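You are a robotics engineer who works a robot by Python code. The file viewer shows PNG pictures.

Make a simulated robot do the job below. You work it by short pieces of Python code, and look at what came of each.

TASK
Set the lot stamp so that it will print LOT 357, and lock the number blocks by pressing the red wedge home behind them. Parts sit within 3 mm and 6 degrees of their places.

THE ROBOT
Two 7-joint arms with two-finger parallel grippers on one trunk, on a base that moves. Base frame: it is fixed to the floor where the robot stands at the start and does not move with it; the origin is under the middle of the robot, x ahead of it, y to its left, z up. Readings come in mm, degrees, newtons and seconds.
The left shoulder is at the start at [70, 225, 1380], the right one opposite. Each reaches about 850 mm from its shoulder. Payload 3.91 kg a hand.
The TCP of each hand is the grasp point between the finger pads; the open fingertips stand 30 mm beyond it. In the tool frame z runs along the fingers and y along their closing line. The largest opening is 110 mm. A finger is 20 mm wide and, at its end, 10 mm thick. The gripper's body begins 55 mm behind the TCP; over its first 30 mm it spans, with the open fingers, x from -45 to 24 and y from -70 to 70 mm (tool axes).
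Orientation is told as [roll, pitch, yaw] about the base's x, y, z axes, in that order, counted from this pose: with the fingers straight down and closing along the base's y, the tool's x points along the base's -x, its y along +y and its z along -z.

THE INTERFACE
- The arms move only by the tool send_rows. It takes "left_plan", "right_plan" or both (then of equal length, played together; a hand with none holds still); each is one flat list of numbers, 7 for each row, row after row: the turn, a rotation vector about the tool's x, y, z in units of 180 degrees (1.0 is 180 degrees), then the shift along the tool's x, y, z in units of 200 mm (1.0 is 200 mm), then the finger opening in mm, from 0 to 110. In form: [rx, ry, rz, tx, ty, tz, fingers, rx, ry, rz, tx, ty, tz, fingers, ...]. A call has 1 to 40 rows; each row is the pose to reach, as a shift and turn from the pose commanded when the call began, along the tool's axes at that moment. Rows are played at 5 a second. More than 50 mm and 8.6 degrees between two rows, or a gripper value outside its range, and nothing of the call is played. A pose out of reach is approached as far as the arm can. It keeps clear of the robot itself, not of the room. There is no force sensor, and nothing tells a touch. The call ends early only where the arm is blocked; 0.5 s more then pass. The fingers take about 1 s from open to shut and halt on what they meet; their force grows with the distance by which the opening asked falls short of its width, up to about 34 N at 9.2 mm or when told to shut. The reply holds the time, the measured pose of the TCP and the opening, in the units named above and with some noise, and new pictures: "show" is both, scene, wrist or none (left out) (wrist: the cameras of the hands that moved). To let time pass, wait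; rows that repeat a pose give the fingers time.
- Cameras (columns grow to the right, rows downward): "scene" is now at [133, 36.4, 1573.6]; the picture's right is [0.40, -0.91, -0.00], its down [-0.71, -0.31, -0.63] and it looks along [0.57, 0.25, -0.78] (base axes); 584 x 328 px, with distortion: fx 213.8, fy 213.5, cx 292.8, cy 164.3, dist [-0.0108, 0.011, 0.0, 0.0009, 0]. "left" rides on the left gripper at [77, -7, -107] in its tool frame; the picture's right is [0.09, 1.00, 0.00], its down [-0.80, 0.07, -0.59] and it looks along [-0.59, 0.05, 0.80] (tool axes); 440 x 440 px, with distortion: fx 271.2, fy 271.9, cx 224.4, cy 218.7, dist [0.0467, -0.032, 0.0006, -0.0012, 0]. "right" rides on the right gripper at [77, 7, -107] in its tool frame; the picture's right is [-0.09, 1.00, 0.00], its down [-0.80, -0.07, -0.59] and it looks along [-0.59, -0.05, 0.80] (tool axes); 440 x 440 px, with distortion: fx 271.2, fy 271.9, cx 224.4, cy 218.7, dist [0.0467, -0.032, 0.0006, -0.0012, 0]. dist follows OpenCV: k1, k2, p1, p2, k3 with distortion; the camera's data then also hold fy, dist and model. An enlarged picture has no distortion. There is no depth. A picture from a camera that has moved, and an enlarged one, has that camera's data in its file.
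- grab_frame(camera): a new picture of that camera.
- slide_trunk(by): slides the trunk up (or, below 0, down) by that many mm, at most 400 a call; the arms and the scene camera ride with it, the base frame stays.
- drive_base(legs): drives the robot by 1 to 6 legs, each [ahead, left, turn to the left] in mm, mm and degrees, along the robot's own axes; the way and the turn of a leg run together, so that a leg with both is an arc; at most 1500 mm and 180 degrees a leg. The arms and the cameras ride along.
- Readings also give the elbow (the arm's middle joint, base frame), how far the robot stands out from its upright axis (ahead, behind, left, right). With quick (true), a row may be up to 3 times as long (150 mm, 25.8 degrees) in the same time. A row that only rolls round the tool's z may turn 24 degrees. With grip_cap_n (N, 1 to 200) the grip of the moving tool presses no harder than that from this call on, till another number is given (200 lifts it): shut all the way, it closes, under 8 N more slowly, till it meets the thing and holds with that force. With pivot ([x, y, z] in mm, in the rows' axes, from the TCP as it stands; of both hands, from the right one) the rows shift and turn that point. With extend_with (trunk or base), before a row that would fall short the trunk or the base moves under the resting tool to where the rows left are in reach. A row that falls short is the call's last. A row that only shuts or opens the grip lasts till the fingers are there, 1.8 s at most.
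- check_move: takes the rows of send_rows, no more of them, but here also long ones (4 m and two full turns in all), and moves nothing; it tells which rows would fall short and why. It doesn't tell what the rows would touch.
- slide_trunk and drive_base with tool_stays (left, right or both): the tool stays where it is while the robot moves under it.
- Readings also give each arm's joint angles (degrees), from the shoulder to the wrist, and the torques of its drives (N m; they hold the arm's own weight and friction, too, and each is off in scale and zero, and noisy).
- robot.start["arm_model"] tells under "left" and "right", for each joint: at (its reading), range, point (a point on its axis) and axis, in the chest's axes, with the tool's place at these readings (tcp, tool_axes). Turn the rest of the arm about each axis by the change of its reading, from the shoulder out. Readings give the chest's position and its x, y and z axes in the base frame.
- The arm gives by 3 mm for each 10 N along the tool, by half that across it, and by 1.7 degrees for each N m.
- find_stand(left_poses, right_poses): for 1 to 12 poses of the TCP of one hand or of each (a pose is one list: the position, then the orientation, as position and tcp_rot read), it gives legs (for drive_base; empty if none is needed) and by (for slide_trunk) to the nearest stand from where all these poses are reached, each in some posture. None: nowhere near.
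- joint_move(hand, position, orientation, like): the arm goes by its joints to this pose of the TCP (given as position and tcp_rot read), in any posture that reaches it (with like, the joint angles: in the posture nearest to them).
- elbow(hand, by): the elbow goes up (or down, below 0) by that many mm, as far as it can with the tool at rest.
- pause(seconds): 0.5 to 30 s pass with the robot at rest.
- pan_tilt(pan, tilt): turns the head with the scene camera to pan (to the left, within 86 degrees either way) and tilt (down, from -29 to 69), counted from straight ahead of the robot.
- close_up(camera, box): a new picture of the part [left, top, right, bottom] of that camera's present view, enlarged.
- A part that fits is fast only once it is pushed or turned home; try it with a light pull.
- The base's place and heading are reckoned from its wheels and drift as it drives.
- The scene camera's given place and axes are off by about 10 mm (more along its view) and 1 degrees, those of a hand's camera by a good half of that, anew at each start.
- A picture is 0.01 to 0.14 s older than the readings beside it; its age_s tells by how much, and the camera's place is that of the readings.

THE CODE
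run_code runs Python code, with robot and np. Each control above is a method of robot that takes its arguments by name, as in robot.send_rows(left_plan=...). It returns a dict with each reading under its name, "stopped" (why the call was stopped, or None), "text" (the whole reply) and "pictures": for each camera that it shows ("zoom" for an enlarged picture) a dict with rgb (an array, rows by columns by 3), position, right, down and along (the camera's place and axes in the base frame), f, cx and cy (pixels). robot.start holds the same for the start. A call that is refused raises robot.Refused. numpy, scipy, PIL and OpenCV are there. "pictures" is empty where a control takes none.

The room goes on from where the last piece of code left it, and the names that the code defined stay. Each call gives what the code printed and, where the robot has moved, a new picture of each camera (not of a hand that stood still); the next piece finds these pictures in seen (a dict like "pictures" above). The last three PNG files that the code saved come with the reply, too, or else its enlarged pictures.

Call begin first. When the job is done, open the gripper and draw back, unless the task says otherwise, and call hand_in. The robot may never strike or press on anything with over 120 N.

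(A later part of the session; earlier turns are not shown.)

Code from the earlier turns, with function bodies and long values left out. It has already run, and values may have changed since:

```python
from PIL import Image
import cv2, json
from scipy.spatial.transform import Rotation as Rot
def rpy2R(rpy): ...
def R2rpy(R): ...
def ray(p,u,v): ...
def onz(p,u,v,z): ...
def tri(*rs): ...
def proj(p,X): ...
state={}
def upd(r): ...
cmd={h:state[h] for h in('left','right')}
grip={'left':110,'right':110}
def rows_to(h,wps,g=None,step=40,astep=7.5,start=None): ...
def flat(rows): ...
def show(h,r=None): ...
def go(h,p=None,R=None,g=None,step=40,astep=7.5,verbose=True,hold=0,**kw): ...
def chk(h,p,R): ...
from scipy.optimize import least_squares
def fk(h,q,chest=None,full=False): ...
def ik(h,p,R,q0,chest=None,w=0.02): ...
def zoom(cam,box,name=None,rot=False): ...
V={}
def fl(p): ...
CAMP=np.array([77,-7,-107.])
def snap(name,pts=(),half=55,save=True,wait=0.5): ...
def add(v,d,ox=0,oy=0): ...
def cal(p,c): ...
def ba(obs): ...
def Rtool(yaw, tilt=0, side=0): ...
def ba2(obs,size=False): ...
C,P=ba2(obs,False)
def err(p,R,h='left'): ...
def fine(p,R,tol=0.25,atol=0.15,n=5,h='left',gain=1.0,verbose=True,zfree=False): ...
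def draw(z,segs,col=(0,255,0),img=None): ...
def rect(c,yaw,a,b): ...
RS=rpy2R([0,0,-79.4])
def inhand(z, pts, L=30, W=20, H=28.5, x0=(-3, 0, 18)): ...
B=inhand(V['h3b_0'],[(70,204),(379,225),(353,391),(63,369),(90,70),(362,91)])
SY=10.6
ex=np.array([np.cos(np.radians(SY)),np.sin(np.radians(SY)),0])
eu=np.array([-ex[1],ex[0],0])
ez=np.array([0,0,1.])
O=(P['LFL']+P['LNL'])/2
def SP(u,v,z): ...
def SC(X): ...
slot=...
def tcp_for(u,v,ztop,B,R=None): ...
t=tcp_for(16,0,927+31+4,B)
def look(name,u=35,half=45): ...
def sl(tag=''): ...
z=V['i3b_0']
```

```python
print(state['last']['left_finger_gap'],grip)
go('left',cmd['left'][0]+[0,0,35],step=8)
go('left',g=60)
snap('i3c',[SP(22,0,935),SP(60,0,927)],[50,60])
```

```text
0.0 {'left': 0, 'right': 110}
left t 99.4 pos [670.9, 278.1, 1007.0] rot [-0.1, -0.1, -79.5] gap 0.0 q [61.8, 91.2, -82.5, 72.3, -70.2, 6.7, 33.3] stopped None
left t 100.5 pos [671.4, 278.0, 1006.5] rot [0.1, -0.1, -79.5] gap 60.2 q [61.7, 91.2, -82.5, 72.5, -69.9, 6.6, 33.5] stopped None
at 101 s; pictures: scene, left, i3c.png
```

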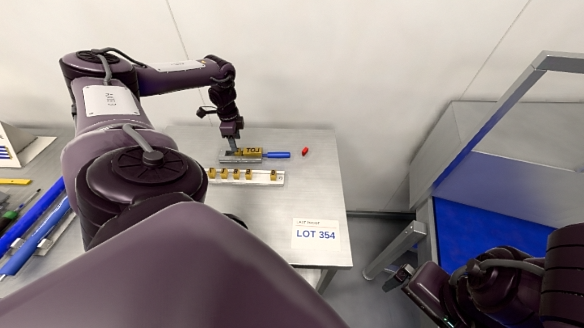

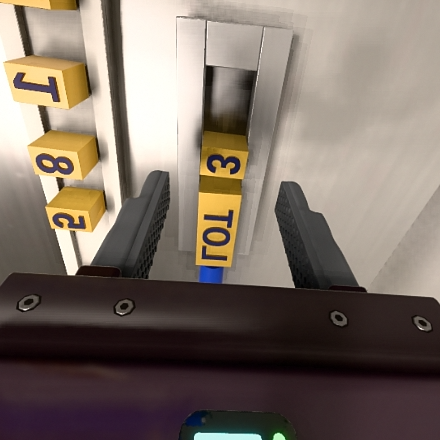

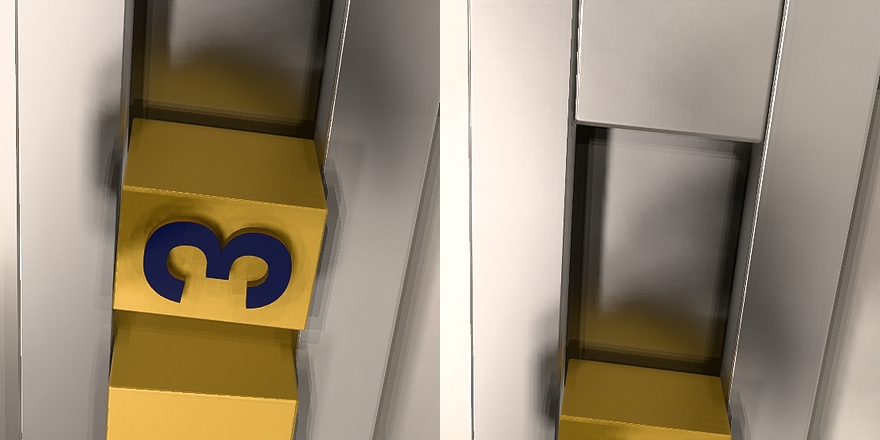

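```python
z=V['i3a_0'];zc=cal(z,C);p,Rt=z['tcp'];Q=Rot.from_rotvec(np.radians(B[3:6])).as_matrix()
for m in ([10,-15,0],[10,-15,28.4],[10,15,28.4]): print(proj(zc,p+Rt@(B[:3]+Q@m)).round(1))
print('seen (88,435) (103,315) (346,334)')
z=V['i3c_0'];zc=cal(z,C)
for n,uv in dict(NL=(123,186),FL=(327,209),FR=(305,329),NR=(114,309),LOTN=(108,387),LOTF=(297,399)).items(): print(n,SC(onz(zc,*uv,943)).round(2))
for n,uv in dict(bN=(133,119),bF=(315,140)).items(): print(n,SC(onz(zc,*uv,914)).round(2))
z=V['i3c_1'];zc=cal(z,C)
for n,uv in dict(EN=(136,122),EF=(323,140)).items(): print(n,SC(onz(zc,*uv,927)).round(2))
print(state['last']['text'])
zoom('scene',[205,125,285,170],'z1.png')
```

```text
[ 91.4 435.7]
[111.1 316.9]
[351.3 335.7]
seen (88,435) (103,315) (346,334)
NL [ 32.75 -15.35 943.  ]
FL [ 31.85  14.65 943.  ]
FR [ 11.9   14.04 943.  ]
NR [ 12.8  -15.91 943.  ]
LOTN [ -1.32 -16.36 943.  ]
LOTF [ -0.96  14.44 943.  ]
bN [ 32.67 -15.39 914.  ]
bF [ 31.82  14.95 914.  ]
EN [ 75.61 -15.56 927.  ]
EF [ 75.76  14.82 927.  ]
t: 101.0
left_position: [671.3, 278.2, 1006.6]
left_tcp_rot: [0.2, -0.1, -79.5]
left_finger_gap: 60.2
left_joint angles: [61.7, 91.3, -82.5, 72.5, -69.9, 6.6, 33.5]
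left_joint torques: [6.84, 8.77, 7.05, -0.75, -0.01, -0.03, -0.04]
left_elbow: [404.8, 345.8, 1363.9]
right_position: [191.9, -239.3, 1148.9]
right_tcp_rot: [-0.1, 0.1, -40.5]
right_finger_gap: 110.1
right_joint angles: [108.8, 26.9, -96.7, 133.5, -79.7, 13.4, -163.2]
right_joint torques: [12.12, 0.81, 9.78, -1.33, -0.04, -0.03, 0.04]
right_elbow: [30.8, -475.4, 1456.3]
trunk travel left (down, up): [-865.0, 75.0]
robot x, y, heading: [0.7, 1.2, -40.8]
stands out: [406.0, 265.0, 714.0, 404.0]
chest position: [4.5, -0.7, 1368.5]
chest axes: [[0.7605, -0.6494, -0.003], [0.6494, 0.7605, -0.0023], [0.0038, -0.0002, 1.0]]
head pan, tilt: [50.0, 50.0]
at 101 s; pictures: z1.png
```

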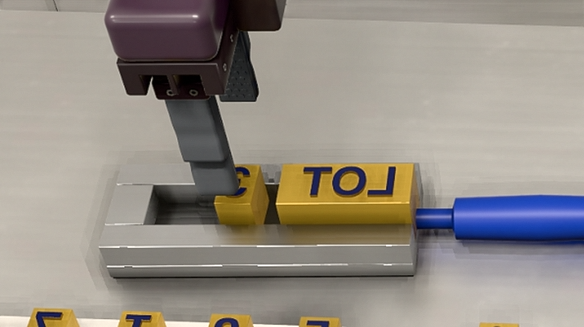

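```python
def tl(tag=''):
    p,R=state['left'];r=state['last']
    print(tag,'t',r['t'],'tcp',SC(p).round(2),'rot',R2rpy(R).round(2),'cmd',SC(cmd['left'][0]).round(2),'gap',r['left_finger_gap'],r['left_joint torques'])
go('left',SP(52,0,990),RS,g=0,step=15,verbose=False);tl()
go('left',SP(52,0,962),RS,step=6,verbose=False);tl()
go('left',SP(52,0,953),RS,step=3,verbose=False);tl()
go('left',SP(34,0,953),RS,step=2.5,verbose=False);tl()
snap('p3',[SP(20,0,935)],60)
```

```text
t 102.2 tcp [ 50.83   1.68 991.4 ] rot [ -0.1   0.  -79.5] cmd [ 52.  -0. 990.] gap 0.0 [6.69, 10.2, 6.63, -0.94, -0.02, -0.12, 0.0]
 t 103.7 tcp [ 50.52  -0.51 964.6 ] rot [ -0.1   0.  -79.5] cmd [ 52.  -0. 962.] gap 0.0 [6.23, 11.12, 6.19, -1.03, 0.05, -0.08, 0.0]
 t 104.5 tcp [ 50.74  -2.2  953.  ] rot [ -0.1   0.  -79.5] cmd [ 52.  -0. 953.] gap 0.0 [6.47, 11.16, 6.11, -1.45, 0.05, -0.03, 0.0]
 t 106.5 tcp [ 33.5    0.78 954.7 ] rot [ -0.1   0.  -79.5] cmd [ 34.  -0. 953.] gap 0.0 [7.56, 9.98, 6.56, -1.3, 0.22, 0.04, -0.06]
at 107 s; pictures: scene, left, p3.png
```

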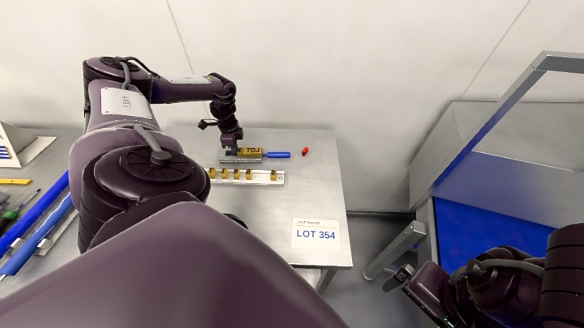

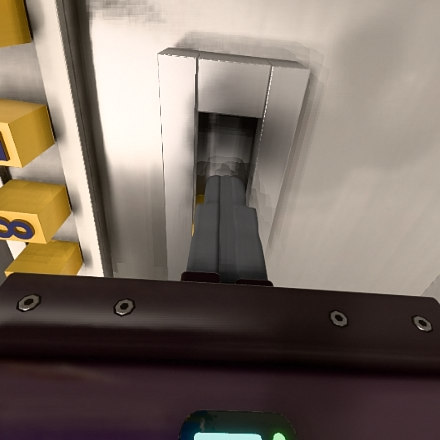

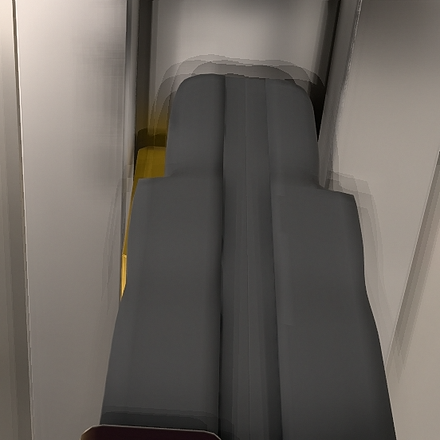

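```python
a=zoom('scene',[210,130,280,170])['rgb']
go('left',SP(28.5,0,953),RS,step=1.5,verbose=False);tl()
b=zoom('scene',[210,130,280,170])['rgb']
Image.fromarray(np.vstack([a,b])).save('z1.png')
```

```text
t 108.0 tcp [ 30.82   0.38 954.6 ] rot [ -0.1   0.1 -79.5] cmd [ 28.5   0.  953. ] gap 0.0 [8.3, 8.11, 7.16, 0.35, 0.24, 0.51, -0.02]
at 108 s; pictures: scene, left, z1.png
```

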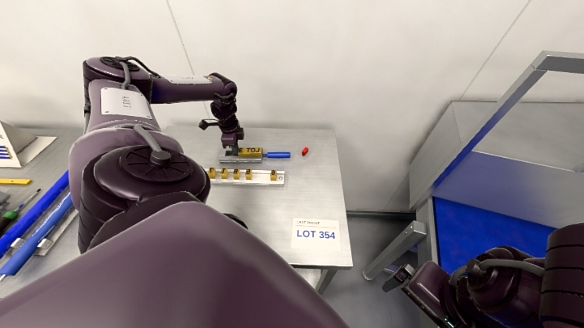

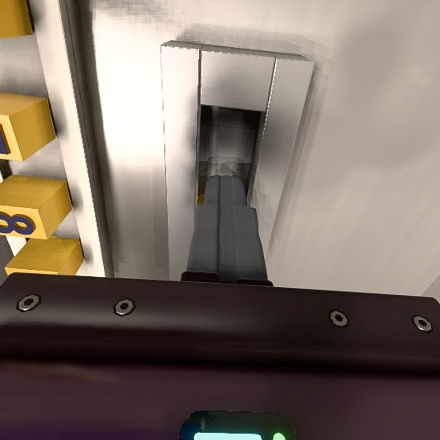

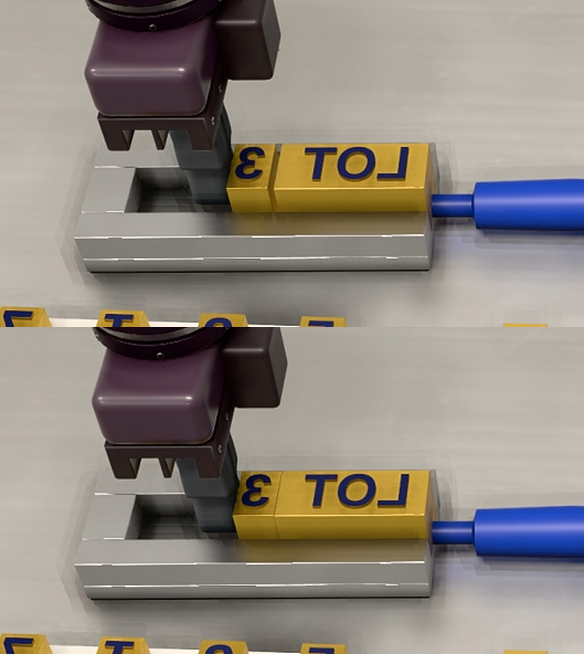

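```python
go('left',SP(40,0,953),RS,step=4,verbose=False)
go('left',SP(40,0,1005),RS,step=15,verbose=False)
c5=np.mean([P['5'+k] for k in('FR','NR','NL','FL')],0);print(c5)
R5=rpy2R([0,0,-82.2])
go('left',[c5[0],c5[1],1005],R5,g=48)
go('left',[c5[0],c5[1],982],R5,step=6)
snap('g5',[c5],50,save=False)
Image.fromarray(draw(V['g5_0'],rect(c5,7.8,30,20))).save('z1.png')
# rack rail height from two older views
def plane(z,a,b):
    zc=cal(z,C);o,d1=ray(zc,*a);o,d2=ray(zc,*b);n=np.cross(d1,d2);return o,n/np.linalg.norm(n)
```

```text
[573.49440164 203.46130264 942.94268089]
left t 111.4 pos [573.1, 202.7, 1007.9] rot [0.5, 0.3, -82.1] gap 47.7 q [58.8, 100.9, -82.0, 104.6, -66.4, -0.7, 52.5] stopped None
left t 112.7 pos [573.5, 203.5, 983.7] rot [0.2, 0.3, -82.2] gap 47.7 q [56.6, 99.0, -84.3, 102.8, -62.1, -1.5, 52.1] stopped None
at 113 s; pictures: scene, left, z1.png
```

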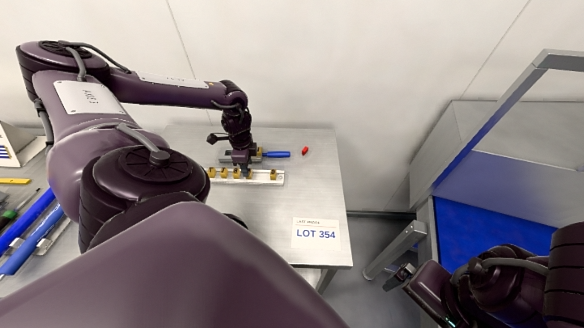

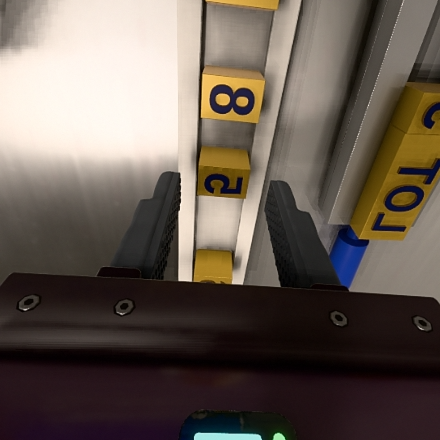

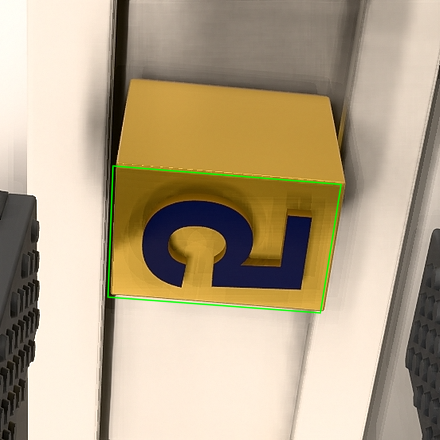

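```python
def gl(tag=''):
    r=state['last'];print(tag,'t',r['t'],r['left_position'],r['left_tcp_rot'],'gap',r['left_finger_gap'],r['left_joint torques'])
go('left',[c5[0]+0.5,c5[1],955],R5,step=5,verbose=False);gl()
go('left',g=0,grip_cap_n=15,verbose=False);gl()
go('left',g=0,grip_cap_n=200,hold=1,verbose=False);gl()
go('left',cmd['left'][0]+[0,0,18],step=4,verbose=False);gl()
go('left',cmd['left'][0]+[0,0,40],step=15,verbose=False);gl()
def hz(name):
    snap(name);z=zoom('left',[184,160,264,240]);z['tcp']=state['left'];V[name+'_0']=z;return z['rgb']
a=hz('h5a')
go('left',SP(40,0,1013),RS,step=25,verbose=False);gl()
b=hz('h5b')
Image.fromarray(np.hstack([a,b])).save('z1.png')
```

```text
t 114.6 [574.2, 204.1, 955.5] [0.2, 0.2, -82.2] gap 47.7 [5.43, 9.54, 6.69, 0.49, 0.07, -0.06, -0.04]
 t 116.2 [574.1, 204.2, 955.4] [-0.2, 0.3, -82.2] gap 29.6 [5.91, 8.69, 6.83, -0.02, 0.11, 0.02, -0.09]
 t 116.7 [575.6, 204.4, 955.9] [0.3, 0.4, -82.2] gap 29.3 [5.18, 9.55, 6.51, 0.58, -0.1, 0.09, -0.03]
 t 118.3 [573.7, 204.0, 975.0] [0.2, 0.4, -82.2] gap 29.3 [5.98, 8.89, 7.23, 0.01, 0.03, -0.07, -0.02]
 t 119.5 [574.6, 202.5, 1014.7] [0.3, 0.4, -82.2] gap 29.3 [5.19, 8.21, 7.52, -0.07, 0.02, -0.01, -0.06]
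 t 121.6 [668.7, 294.3, 1013.2] [0.2, 0.0, -79.9] gap 29.3 [6.42, 11.86, 7.26, -0.71, 0.08, -0.1, -0.01]
at 122 s; pictures: scene, left, z1.png
```

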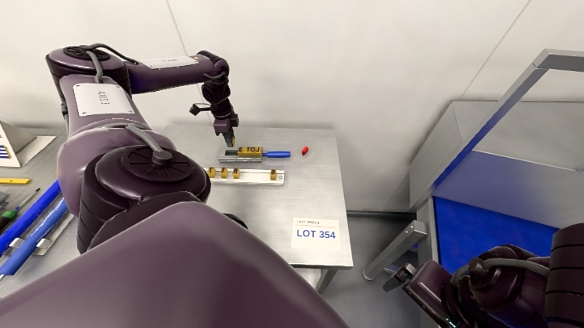

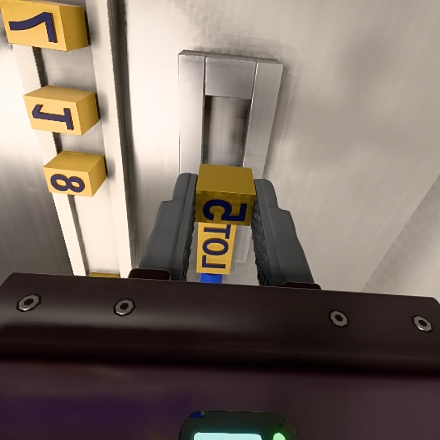

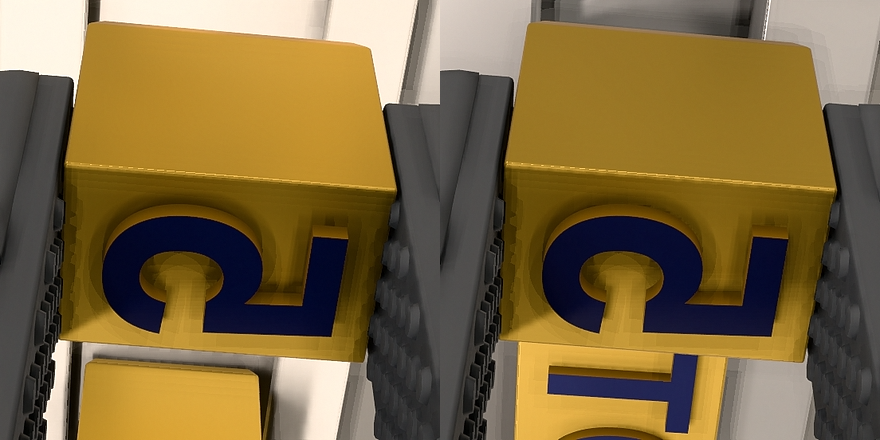

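```python
B=inhand(V['h5b_0'],[(65,162),(396,191),(365,361),(59,339),(87,25),(371,50)],x0=(0,0,12.5))
def foot():
    p,R=state['left'];Q=Rot.from_rotvec(np.radians(B[3:6])).as_matrix()
    return SC(p+R@(B[:3]+Q@[0,0,31]))
def fl2(tag=''):
    r=state['last'];print(tag,'t',r['t'],'foot',foot().round(2),'tcp',SC(state['left'][0]).round(2),'cmd',SC(cmd['left'][0]).round(2),r['left_tcp_rot'],'gap',r['left_finger_gap'],r['left_joint torques'])
RS2=rpy2R([0,0,-79.2])
go('left',SP(41,0.5,990),RS2,step=6,verbose=False);fl2()
go('left',SP(41,1.0,982),RS2,step=2,verbose=False);fl2()
go('left',SP(41,1.0,976),RS2,step=2,verbose=False);fl2()
snap('i5a',[SP(50,0,927)],45,save=False);z=V['i5a_0']
slot=[(SP(-20,s*16.2,927),SP(97,s*16.2,927)) for s in(-1,1)]+[(SP(76.1,-15.3,927),SP(76.1,15.3,927))]
f=foot();Image.fromarray(np.hstack([z['rgb'],draw(z,slot+rect(SP(f[0],f[1],927),SY,30,20)[:1])])).save('z1.png')
```

```text
inhand [-1.23  0.31 12.06 -0.21  0.46 -0.08 -0.56] res [ 0.4  0.9  0.6 -1.5 -1.7  0.6 -0.1  0.2  0.3  0.2  0.4 -0.4 -0.2  0.5
 -0.1 -0.6 -0.4]
 t 123.3 foot [ 40.01   0.22 948.64] tcp [ 40.92  -0.28 991.7 ] cmd [ 41.    0.5 990. ] [0.1, 0.1, -79.2] gap 29.3 [6.41, 11.6, 6.99, -1.27, 0.02, 0.01, -0.09]
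 t 124.5 foot [ 40.91   3.08 939.94] tcp [ 41.89   2.65 983.  ] cmd [ 41.   1. 982.] [0.0, 0.0, -79.3] gap 29.3 [6.71, 11.99, 6.95, -1.03, 0.05, 0.0, -0.05]
 t 125.5 foot [ 40.59   2.49 935.34] tcp [ 41.5    2.07 978.4 ] cmd [ 41.   1. 976.] [0.0, 0.1, -79.3] gap 29.3 [6.83, 12.15, 6.82, -1.19, 0.09, 0.02, -0.06]
at 126 s; pictures: scene, left, z1.png
```

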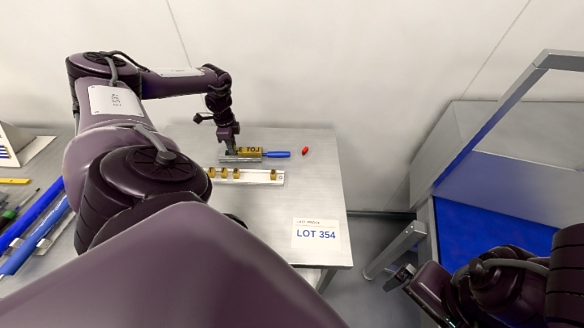

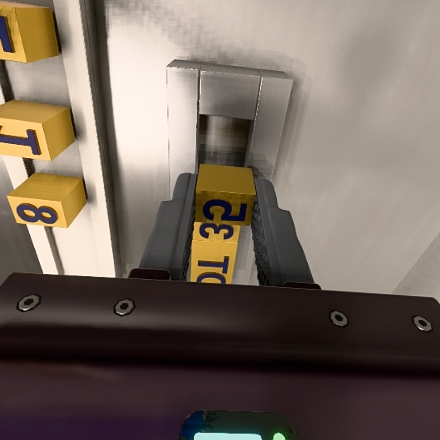

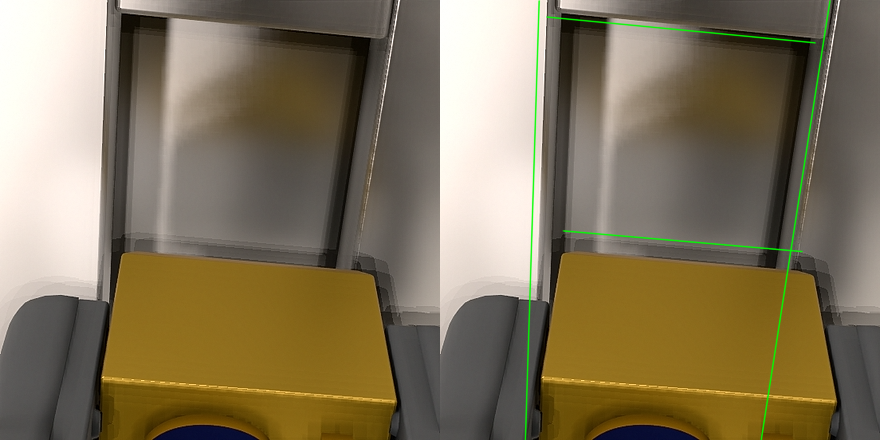

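```python
go('left',SP(41,0.3,973),RS2,step=1.5,verbose=False);fl2()
go('left',SP(41,0.3,971),RS2,step=1.0,verbose=False);fl2()
def vis(name,u=52,half=45):
    snap(name,[SP(u,0,927)],half,save=False);z=V[name+'_0']
    f=foot();Image.fromarray(np.hstack([z['rgb'],draw(z,slot+rect(SP(f[0],f[1],927),SY,30,20)[:1])])).save('z1.png');fl2('vis')
    return z
z=vis('i5b')
```

```text
t 127.0 foot [ 39.57   1.07 930.54] tcp [ 40.56   0.57 973.6 ] cmd [ 41.    0.3 973. ] [0.1, 0.0, -79.3] gap 29.3 [6.69, 11.99, 6.66, -0.96, 0.05, -0.05, -0.02]
 t 127.7 foot [ 40.38   1.12 929.34] tcp [ 41.36   0.62 972.4 ] cmd [ 41.    0.3 971. ] [0.1, 0.0, -79.3] gap 29.3 [6.65, 12.16, 6.83, -0.72, 0.05, -0.04, -0.02]
vis t 128.2 foot [ 40.37   1.   929.34] tcp [ 41.28   0.5  972.4 ] cmd [ 41.    0.3 971. ] [0.1, 0.1, -79.3] gap 29.3 [7.03, 12.5, 6.83, -1.14, -0.04, -0.03, -0.05]
at 128 s; pictures: scene, left, z1.png
```

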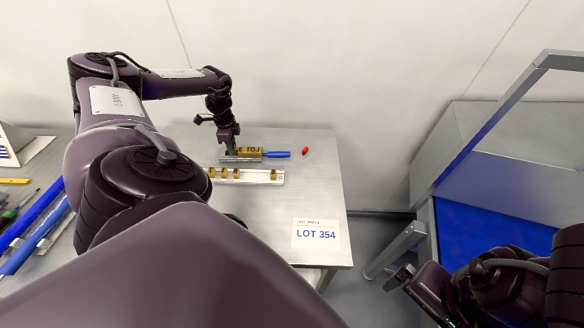

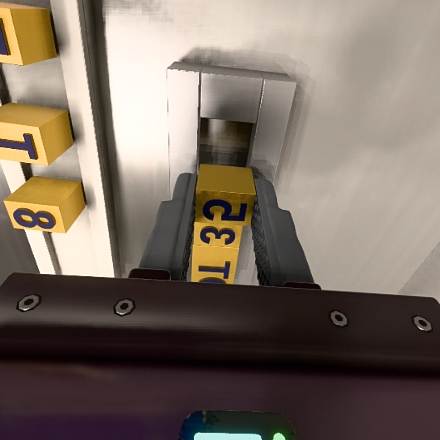

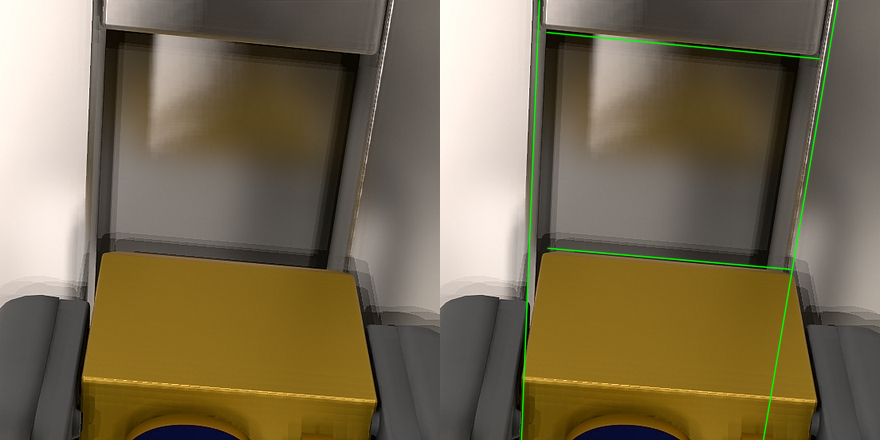

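```python
for zz in (969,967,965):
    go('left',SP(41,-0.5,zz),RS2,step=1.0,verbose=False);fl2()
    if state['left'][0][2]-zz>3.2 or state['last']['left_finger_gap']<28: break
z=vis('i5c')
```

```text
t 129.1 foot [ 39.83  -0.31 927.54] tcp [ 40.81  -0.8  970.6 ] cmd [ 41.   -0.5 969. ] [0.1, 0.0, -79.3] gap 29.3 [6.62, 12.07, 6.82, -1.42, -0.02, -0.07, -0.06]
 t 129.7 foot [ 39.78   0.31 924.94] tcp [ 40.68  -0.12 968.  ] cmd [ 41.   -0.5 967. ] [0.0, 0.1, -79.3] gap 29.3 [6.81, 12.38, 6.68, -1.27, 0.06, 0.0, -0.02]
 t 130.4 foot [ 41.45   0.62 921.94] tcp [ 42.35   0.2  965.  ] cmd [ 41.   -0.5 965. ] [0.0, 0.1, -79.2] gap 29.3 [7.09, 12.21, 6.93, -1.16, -0.09, -0.02, -0.05]
vis t 130.9 foot [ 41.07   0.52 922.04] tcp [ 41.98   0.02 965.1 ] cmd [ 41.   -0.5 965. ] [0.1, 0.1, -79.3] gap 29.3 [7.35, 12.94, 6.64, -1.35, -0.01, -0.01, -0.04]
at 131 s; pictures: scene, left, z1.png
```

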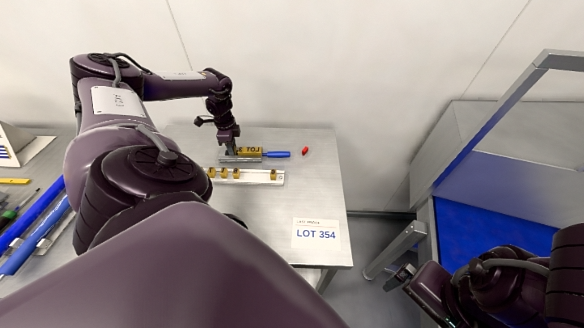

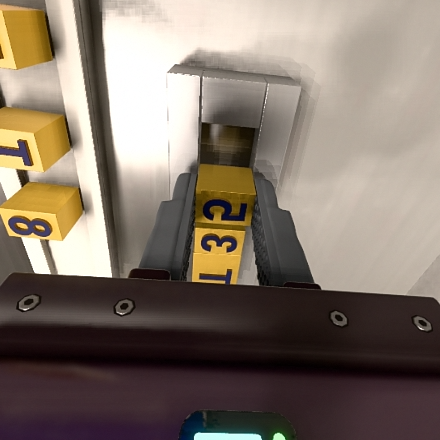

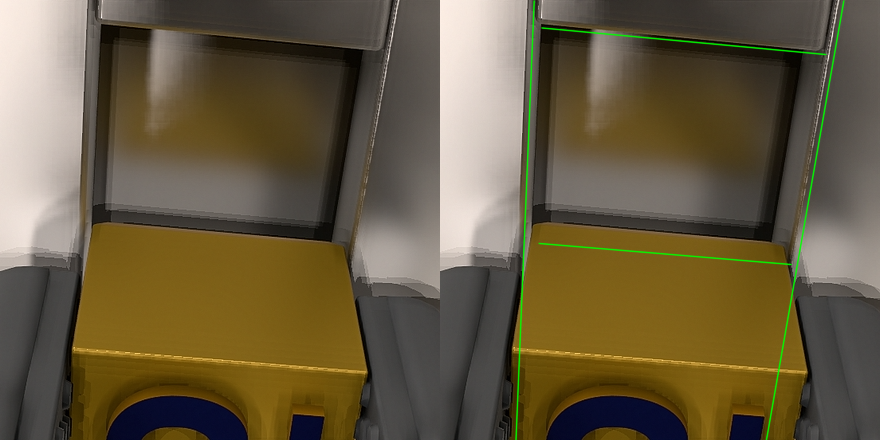

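```python
for zz in (962,959.5,958):
    go('left',SP(41,-0.3,zz),RS2,step=1.0,verbose=False);fl2()
    if state['left'][0][2]-zz>3.2 or state['last']['left_finger_gap']<28: raise SystemExit
go('left',SP(33,-0.3,958),RS2,step=1.5,verbose=False);fl2()
go('left',g=45,verbose=False);fl2()
go('left',SP(36,0,1005),RS2,step=10,verbose=False)
snap('i5d',[SP(25,0,935)],55)
```

```text
t 132.0 foot [ 41.24  -0.51 920.64] tcp [ 42.15  -0.86 963.7 ] cmd [ 41.   -0.3 962. ] [-0.1, 0.1, -79.2] gap 29.3 [7.96, 12.25, 7.27, -1.44, 0.22, -0.21, -0.02]
 t 132.9 foot [ 39.82   0.66 917.04] tcp [ 40.81   0.31 960.1 ] cmd [ 41.   -0.3 959.5] [-0.1, 0.0, -79.2] gap 29.3 [7.06, 12.72, 6.91, -2.12, 0.6, -0.37, 0.0]
 t 133.6 foot [ 41.     0.88 916.04] tcp [ 41.99   0.53 959.1 ] cmd [ 41.   -0.3 958. ] [-0.1, 0.0, -79.2] gap 29.3 [7.35, 12.85, 7.05, -2.01, 0.6, -0.39, -0.04]
 t 135.1 foot [ 32.38   1.77 915.74] tcp [ 33.29   1.35 958.8 ] cmd [ 33.   -0.3 958. ] [0.0, 0.1, -79.2] gap 29.3 [7.09, 13.26, 6.8, -1.24, 0.3, -0.13, 0.0]
 t 136.1 foot [ 31.63  -0.27 916.44] tcp [ 32.54  -0.62 959.5 ] cmd [ 33.   -0.3 958. ] [-0.1, 0.1, -79.2] gap 45.5 [6.95, 11.64, 6.24, -1.32, -0.03, 0.01, -0.06]
at 138 s; pictures: scene, left, i5d.png
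```

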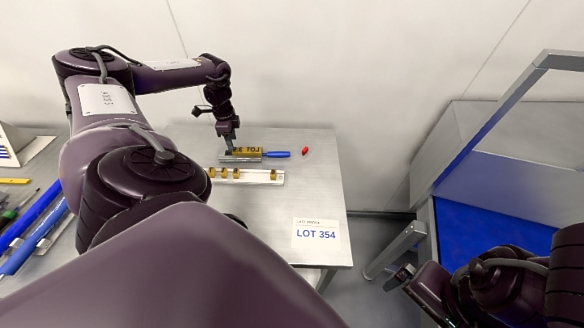

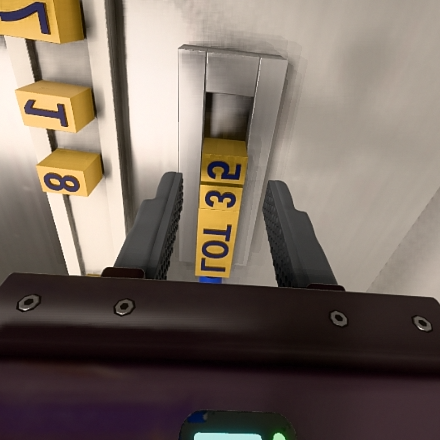

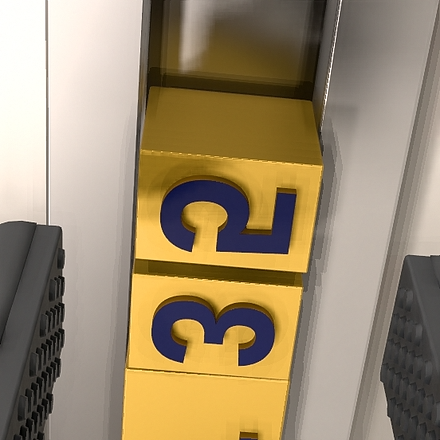

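```python
for nm,uv in dict(NL=(134,96),FL=(365,118),FR=(341,269),NR=(125,249)).items():
    P['7'+nm]=onz(cal(V['rC_0'],C),*uv,943)
c7=np.mean([P['7'+k] for k in('FR','NR','NL','FL')],0);print(c7)
R7=rpy2R([0,0,-82.2])
g7=c7+R7[:,0]*1.5
go('left',[g7[0],g7[1],1005],R7,g=48,step=30)
go('left',[g7[0],g7[1],982],R7,step=6)
snap('g7',[c7],50,save=False)
Image.fromarray(draw(V['g7_0'],rect(c7,7.8,30,20))).save('z1.png')
```

```text
[554.59645254 341.52244412 943.        ]
left t 139.5 pos [553.4, 341.5, 1004.6] rot [-0.1, 0.3, -82.3] gap 47.8 q [51.3, 114.4, -88.8, 98.3, -53.7, 9.9, 35.7] stopped None
left t 140.6 pos [553.5, 342.5, 982.7] rot [-0.1, 0.3, -82.3] gap 47.8 q [50.7, 112.1, -91.5, 96.7, -50.4, 9.3, 36.2] stopped None
at 141 s; pictures: scene, left, z1.png
```

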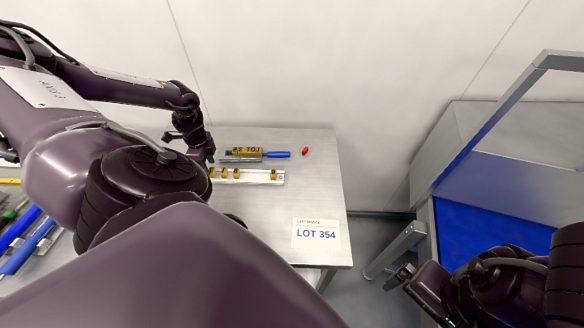

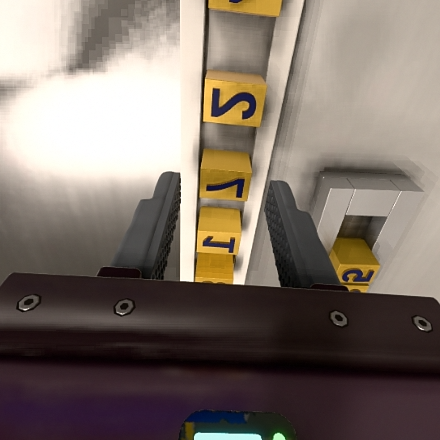

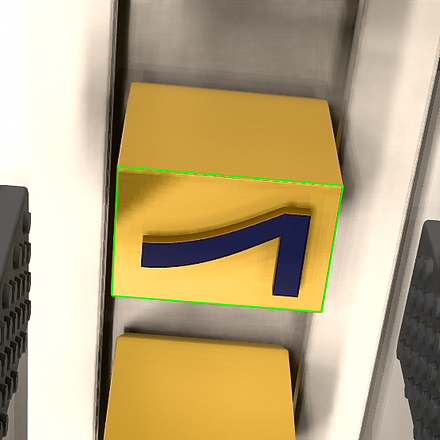

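```python
go('left',[g7[0]+0.3,g7[1],956],R7,step=5,verbose=False);gl()
go('left',g=0,grip_cap_n=15,verbose=False);gl()
go('left',g=0,grip_cap_n=200,hold=1,verbose=False);gl()
go('left',cmd['left'][0]+[0,0,18],step=4,verbose=False);gl()
go('left',cmd['left'][0]+[0,0,40],step=15,verbose=False);gl()
a=hz('h7a')
go('left',SP(61,0,1013),RS2,step=25,verbose=False);gl()
b=hz('h7b')
Image.fromarray(np.hstack([a,b])).save('z1.png')
```

```text
t 142.8 [554.6, 344.4, 957.0] [-0.1, 0.3, -82.3] gap 47.8 [1.45, 11.11, 5.56, -1.44, 0.01, -0.01, -0.02]
 t 144.3 [554.7, 344.6, 956.8] [-0.1, -0.1, -82.2] gap 29.6 [1.72, 10.84, 6.06, -1.15, 0.03, -0.03, 0.01]
 t 144.8 [554.1, 344.3, 956.9] [0.2, -0.1, -82.3] gap 29.5 [1.84, 11.7, 5.38, -0.95, -0.15, 0.16, -0.06]
 t 146.4 [555.8, 343.3, 974.7] [0.1, -0.1, -82.3] gap 29.5 [1.65, 11.82, 6.41, -1.52, -0.05, 0.02, -0.07]
 t 147.4 [555.7, 342.8, 1014.7] [0.2, -0.1, -82.3] gap 29.5 [0.8, 10.97, 6.84, -1.65, 0.0, 0.03, -0.06]
 t 150.1 [665.6, 316.8, 1011.7] [0.0, 0.3, -79.4] gap 29.5 [5.64, 13.39, 6.94, -0.87, 0.05, 0.08, -0.01]
at 151 s; pictures: scene, left, z1.png
```

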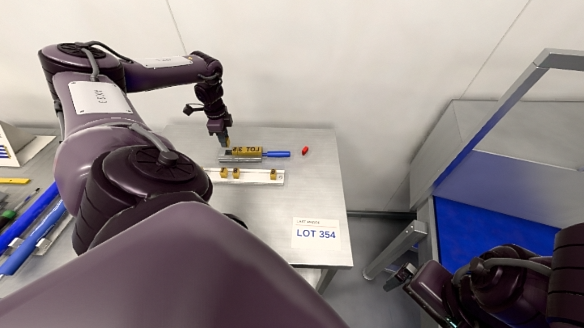

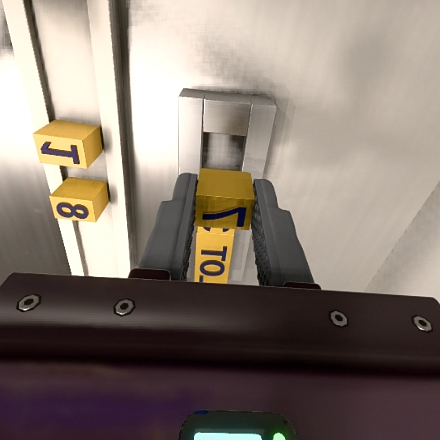

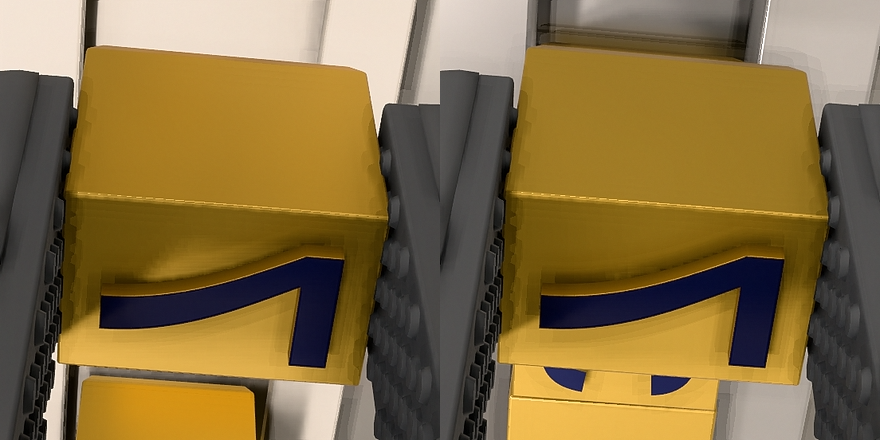

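```python
B=inhand(V['h7b_0'],[(64,191),(389,217),(359,385),(58,362),(85,49),(367,72)],x0=(-3,0,14))
U=59-B[0];print(U)
go('left',SP(U,0,990),RS2,step=6,verbose=False);fl2()
go('left',SP(U,0,982),RS2,step=2,verbose=False);fl2()
go('left',SP(U,-0.3,977),RS2,step=1.5,verbose=False);fl2()
go('left',SP(U,-0.3,974),RS2,step=1.0,verbose=False);fl2()
z=vis('i7a',u=70)
```

```text
inhand [-3.46 -0.87 14.02 -0.3   0.66 -0.17 -0.18] res [-0.7  0.2  1.2 -0.3 -0.7 -0.8 -0.3  0.6  1.1 -0.1 -0.6  0.3 -0.3  0.7
 -0.2 -0.2  0. ]
62.45680124019149
 t 152.5 foot [ 60.67  -0.61 945.27] tcp [ 63.54   0.09 990.3 ] cmd [ 62.46  -0.   990.  ] [0.0, 0.3, -79.4] gap 29.5 [6.18, 12.95, 6.79, -0.98, 0.09, -0.11, 0.0]
 t 153.6 foot [ 59.78   0.45 938.77] tcp [ 62.73   1.16 983.8 ] cmd [ 62.46  -0.   982.  ] [0.0, 0.2, -79.4] gap 29.5 [5.96, 13.59, 6.87, -1.5, 0.0, -0.13, -0.03]
 t 154.6 foot [ 60.21   0.22 931.57] tcp [ 63.08   0.92 976.6 ] cmd [ 62.46  -0.3  977.  ] [0.0, 0.3, -79.4] gap 29.5 [6.01, 13.76, 6.76, -1.46, 0.07, -0.01, 0.0]
 t 155.4 foot [ 59.39  -0.85 929.37] tcp [ 62.26  -0.15 974.4 ] cmd [ 62.46  -0.3  974.  ] [0.0, 0.3, -79.4] gap 29.5 [6.13, 14.34, 6.67, -1.14, 0.0, 0.02, 0.0]
vis t 155.9 foot [ 59.47  -0.74 929.57] tcp [ 62.34  -0.03 974.6 ] cmd [ 62.46  -0.3  974.  ] [0.0, 0.3, -79.4] gap 29.5 [6.81, 13.76, 6.69, -1.61, -0.01, -0.03, -0.04]
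at 156 s; pictures: scene, left, z1.png
```

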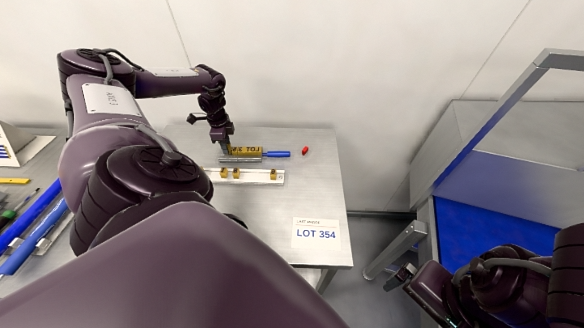

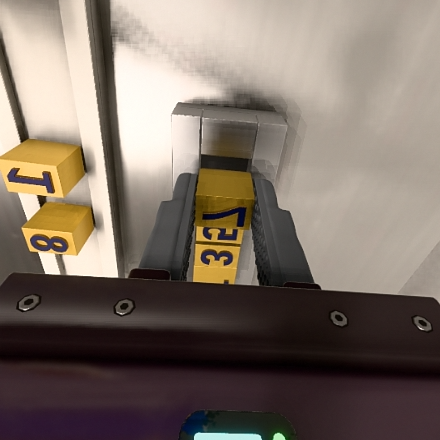

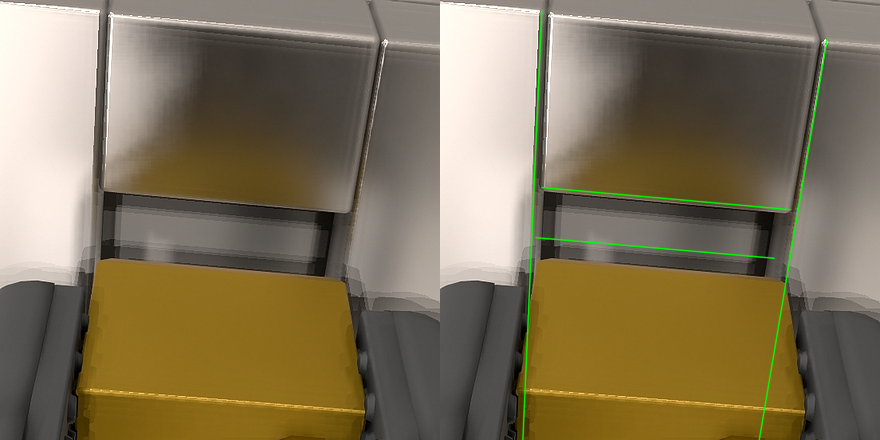

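```python
ok=True
for zz in (972,970,968,965,962,960):
    go('left',SP(U,0.4,zz),RS2,step=1.0,verbose=False);fl2()
    if state['left'][0][2]-zz>3.0 or state['last']['left_finger_gap']<28: ok=False;break
print(ok)
z=vis('i7b',u=65)
```

```text
t 156.9 foot [ 60.21   1.84 928.37] tcp [ 63.08   2.55 973.4 ] cmd [ 62.46   0.4  972.  ] [0.0, 0.3, -79.4] gap 29.5 [6.85, 13.3, 6.86, -1.51, -0.08, -0.05, -0.03]
 t 157.6 foot [ 58.87  -0.24 925.37] tcp [ 61.74   0.47 970.4 ] cmd [ 62.46   0.4  970.  ] [0.0, 0.3, -79.4] gap 29.5 [6.18, 14.32, 6.62, -1.4, 0.08, -0.09, -0.04]
 t 158.2 foot [ 57.88  -0.93 925.67] tcp [ 60.75  -0.23 970.7 ] cmd [ 62.46   0.4  968.  ] [0.0, 0.3, -79.4] gap 29.5 [6.26, 13.28, 6.72, -1.84, 0.11, -0.09, -0.06]
 t 159.1 foot [ 60.3   -0.9  921.18] tcp [ 63.24   0.04 966.2 ] cmd [ 62.46   0.4  965.  ] [-0.3, 0.2, -79.3] gap 29.5 [6.65, 14.56, 6.99, -1.86, 0.65, -0.36, -0.02]
 t 160.0 foot [ 59.37   0.05 918.07] tcp [ 62.23   1.07 963.1 ] cmd [ 62.46   0.4  962.  ] [-0.4, 0.3, -79.3] gap 29.5 [7.05, 14.55, 7.06, -2.31, 1.27, -0.59, 0.02]
 t 160.7 foot [ 60.93   1.11 915.67] tcp [ 63.79   1.97 960.7 ] cmd [ 62.46   0.4  960.  ] [-0.2, 0.3, -79.3] gap 29.5 [6.72, 14.5, 6.8, -1.74, 0.76, -0.4, 0.02]
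True
vis t 161.2 foot [ 60.85   1.   915.67] tcp [ 63.71   1.85 960.7 ] cmd [ 62.46   0.4  960.  ] [-0.2, 0.3, -79.3] gap 29.5 [7.1, 14.45, 6.99, -1.87, 0.64, -0.3, -0.04]
at 161 s; pictures: scene, left, z1.png
```

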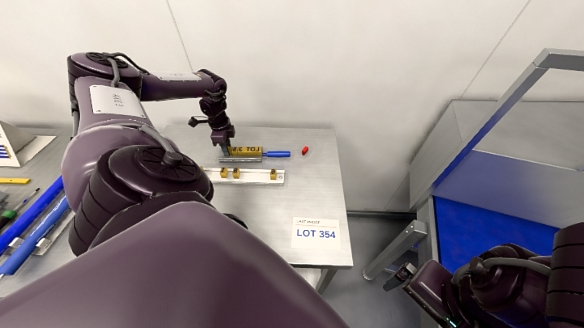

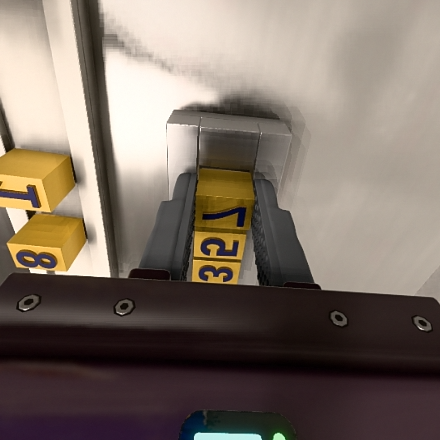

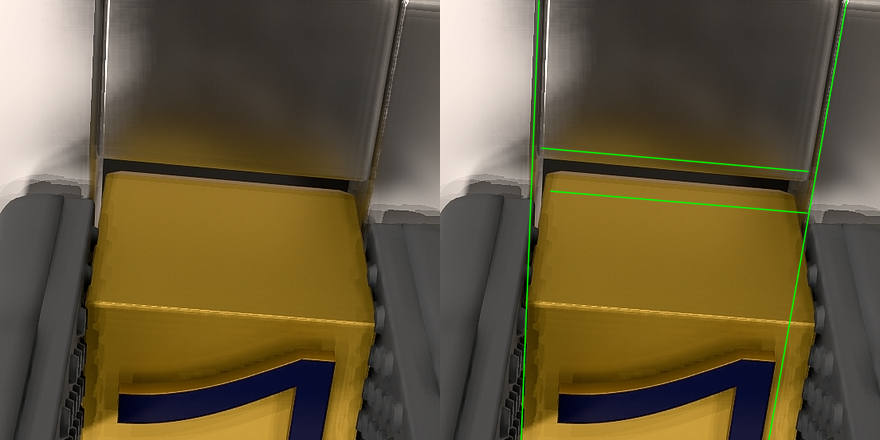

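```python
go('left',SP(U,0.4,958.3),RS2,step=1.0,verbose=False);fl2()
go('left',SP(55,0.4,958.3),RS2,step=1.5,verbose=False);fl2()
go('left',SP(51.5,0.4,958.3),RS2,step=1.0,verbose=False);fl2()
go('left',g=45,verbose=False);fl2()
go('left',SP(53,0,1005),RS2,step=10,verbose=False)
go('left',SP(10,0,1010),Rtool(-79.4,15),g=70,step=20,verbose=False)
snap('i7d',[SP(20,0,940),SP(62,0,930)],[50,50])
```

```text
t 161.8 foot [ 61.34  -0.03 914.37] tcp [ 64.21   0.83 959.4 ] cmd [ 62.46   0.4  958.3 ] [-0.2, 0.3, -79.3] gap 29.5 [6.82, 14.22, 7.03, -2.2, 0.48, -0.31, -0.06]
 t 163.1 foot [ 51.94   0.72 913.86] tcp [ 54.73   1.49 958.9 ] cmd [ 55.    0.4 958.3] [-0.1, 0.4, -79.2] gap 29.5 [8.58, 13.16, 8.03, -1.65, 0.84, -0.18, 0.01]
 t 164.2 foot [ 49.91   0.02 914.16] tcp [ 52.62   0.8  959.2 ] cmd [ 51.5   0.4 958.3] [-0.1, 0.5, -79.2] gap 29.5 [9.28, 12.12, 8.7, -0.55, 1.08, 0.24, 0.03]
 t 165.6 foot [ 49.22  -0.12 913.59] tcp [ 52.33   0.74 958.6 ] cmd [ 51.5   0.4 958.3] [-0.2, 0.0, -79.3] gap 45.5 [6.05, 13.76, 5.92, -0.91, 0.08, 0.07, -0.01]
at 169 s; pictures: scene, left, i7d.png
```

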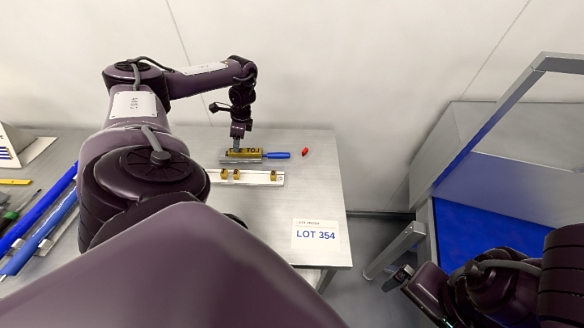

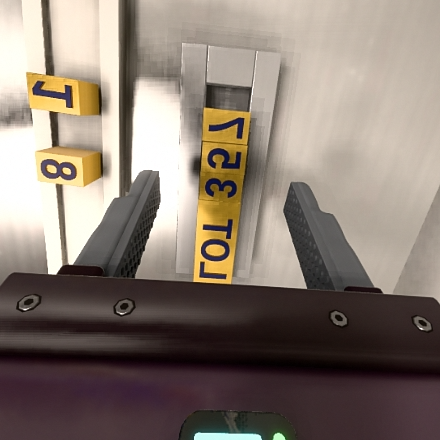

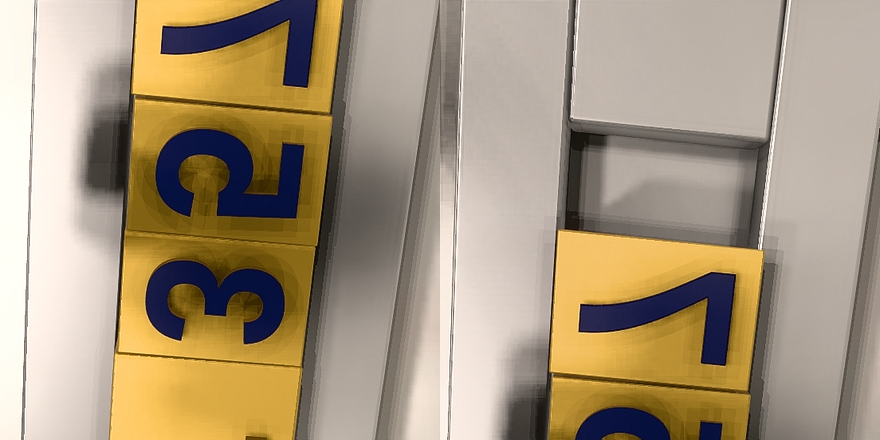

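```python
zc=cal(V['i7d_1'],C)
for uv,zz in [((118,229),943),((324,250),943),((130,122),927),((328,143),927)]: print(SC(onz(zc,*uv,zz)).round(2))
wc=np.mean([P['T%d'%i] for i in(1,2,3,4)],0);d=(P['T2']+P['T3']-P['T1']-P['T4']);wy=np.degrees(np.arctan2(d[1],d[0]));print(wc,wy)
d=d/np.linalg.norm(d);d[2]=0
Rv=Rtool(wy,-30);pv=wc-d*75;pv[2]=975
print(pv,pv+Rv@CAMP)
chk('left',[660,100,1030],Rtool(wy,0));
print(ik('left',pv,Rv,state['last']['left_joint angles']))
```

```text
[ 61.51 -15.26 943.  ]
[ 61.38  14.78 943.  ]
[ 76.86 -15.06 927.  ]
[ 76.76  15.37 927.  ]
[737.87532734  14.34754208 927.28563988] -23.557472975466098
[669.1284278   44.32157767 975.        ] [ 556.16296563   85.93873348 1029.1647182 ]
every row is in reach
(array([  2.24393683,  77.48140434, -24.32293601,  99.55406507,
       -40.12329327, -27.00116214, 105.3398827 ]), np.float64(0.0008930316895679964), np.float64(43.87670673100859))
at 169 s; pictures: scene
```

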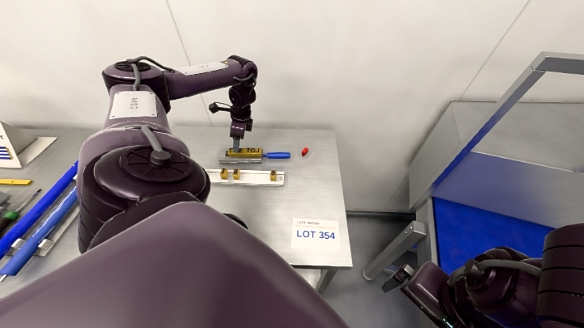

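```python
go('left',[665,90,1030],Rtool(wy,0),g=80)
chk('left',pv,Rv)
go('left',pv+[0,0,20],Rv,step=20)
go('left',pv,Rv,step=10)
snap('wE',[wc+[0,0,-10]],30,save=False)
Image.fromarray(cv2.resize(V['wE_0']['rgb'][::-1,::-1],None,fx=2,fy=2,interpolation=cv2.INTER_CUBIC)).save('z1.png')
```

```text
left t 171.3 pos [664.9, 91.3, 1029.2] rot [-0.1, 0.0, -23.6] gap 80.7 q [67.2, 75.2, -75.9, 80.8, -80.9, -4.4, 111.5] stopped None
every row is in reach
left t 172.6 pos [668.7, 46.2, 995.1] rot [-0.1, -29.9, -24.0] gap 80.7 q [53.5, 86.0, -80.5, 103.2, -36.6, -22.7, 114.1] stopped None
left t 173.4 pos [668.9, 46.3, 973.9] rot [-0.1, -29.9, -24.0] gap 80.7 q [51.6, 84.2, -81.6, 101.0, -33.3, -23.0, 112.9] stopped None
at 174 s; pictures: scene, left, z1.png
```

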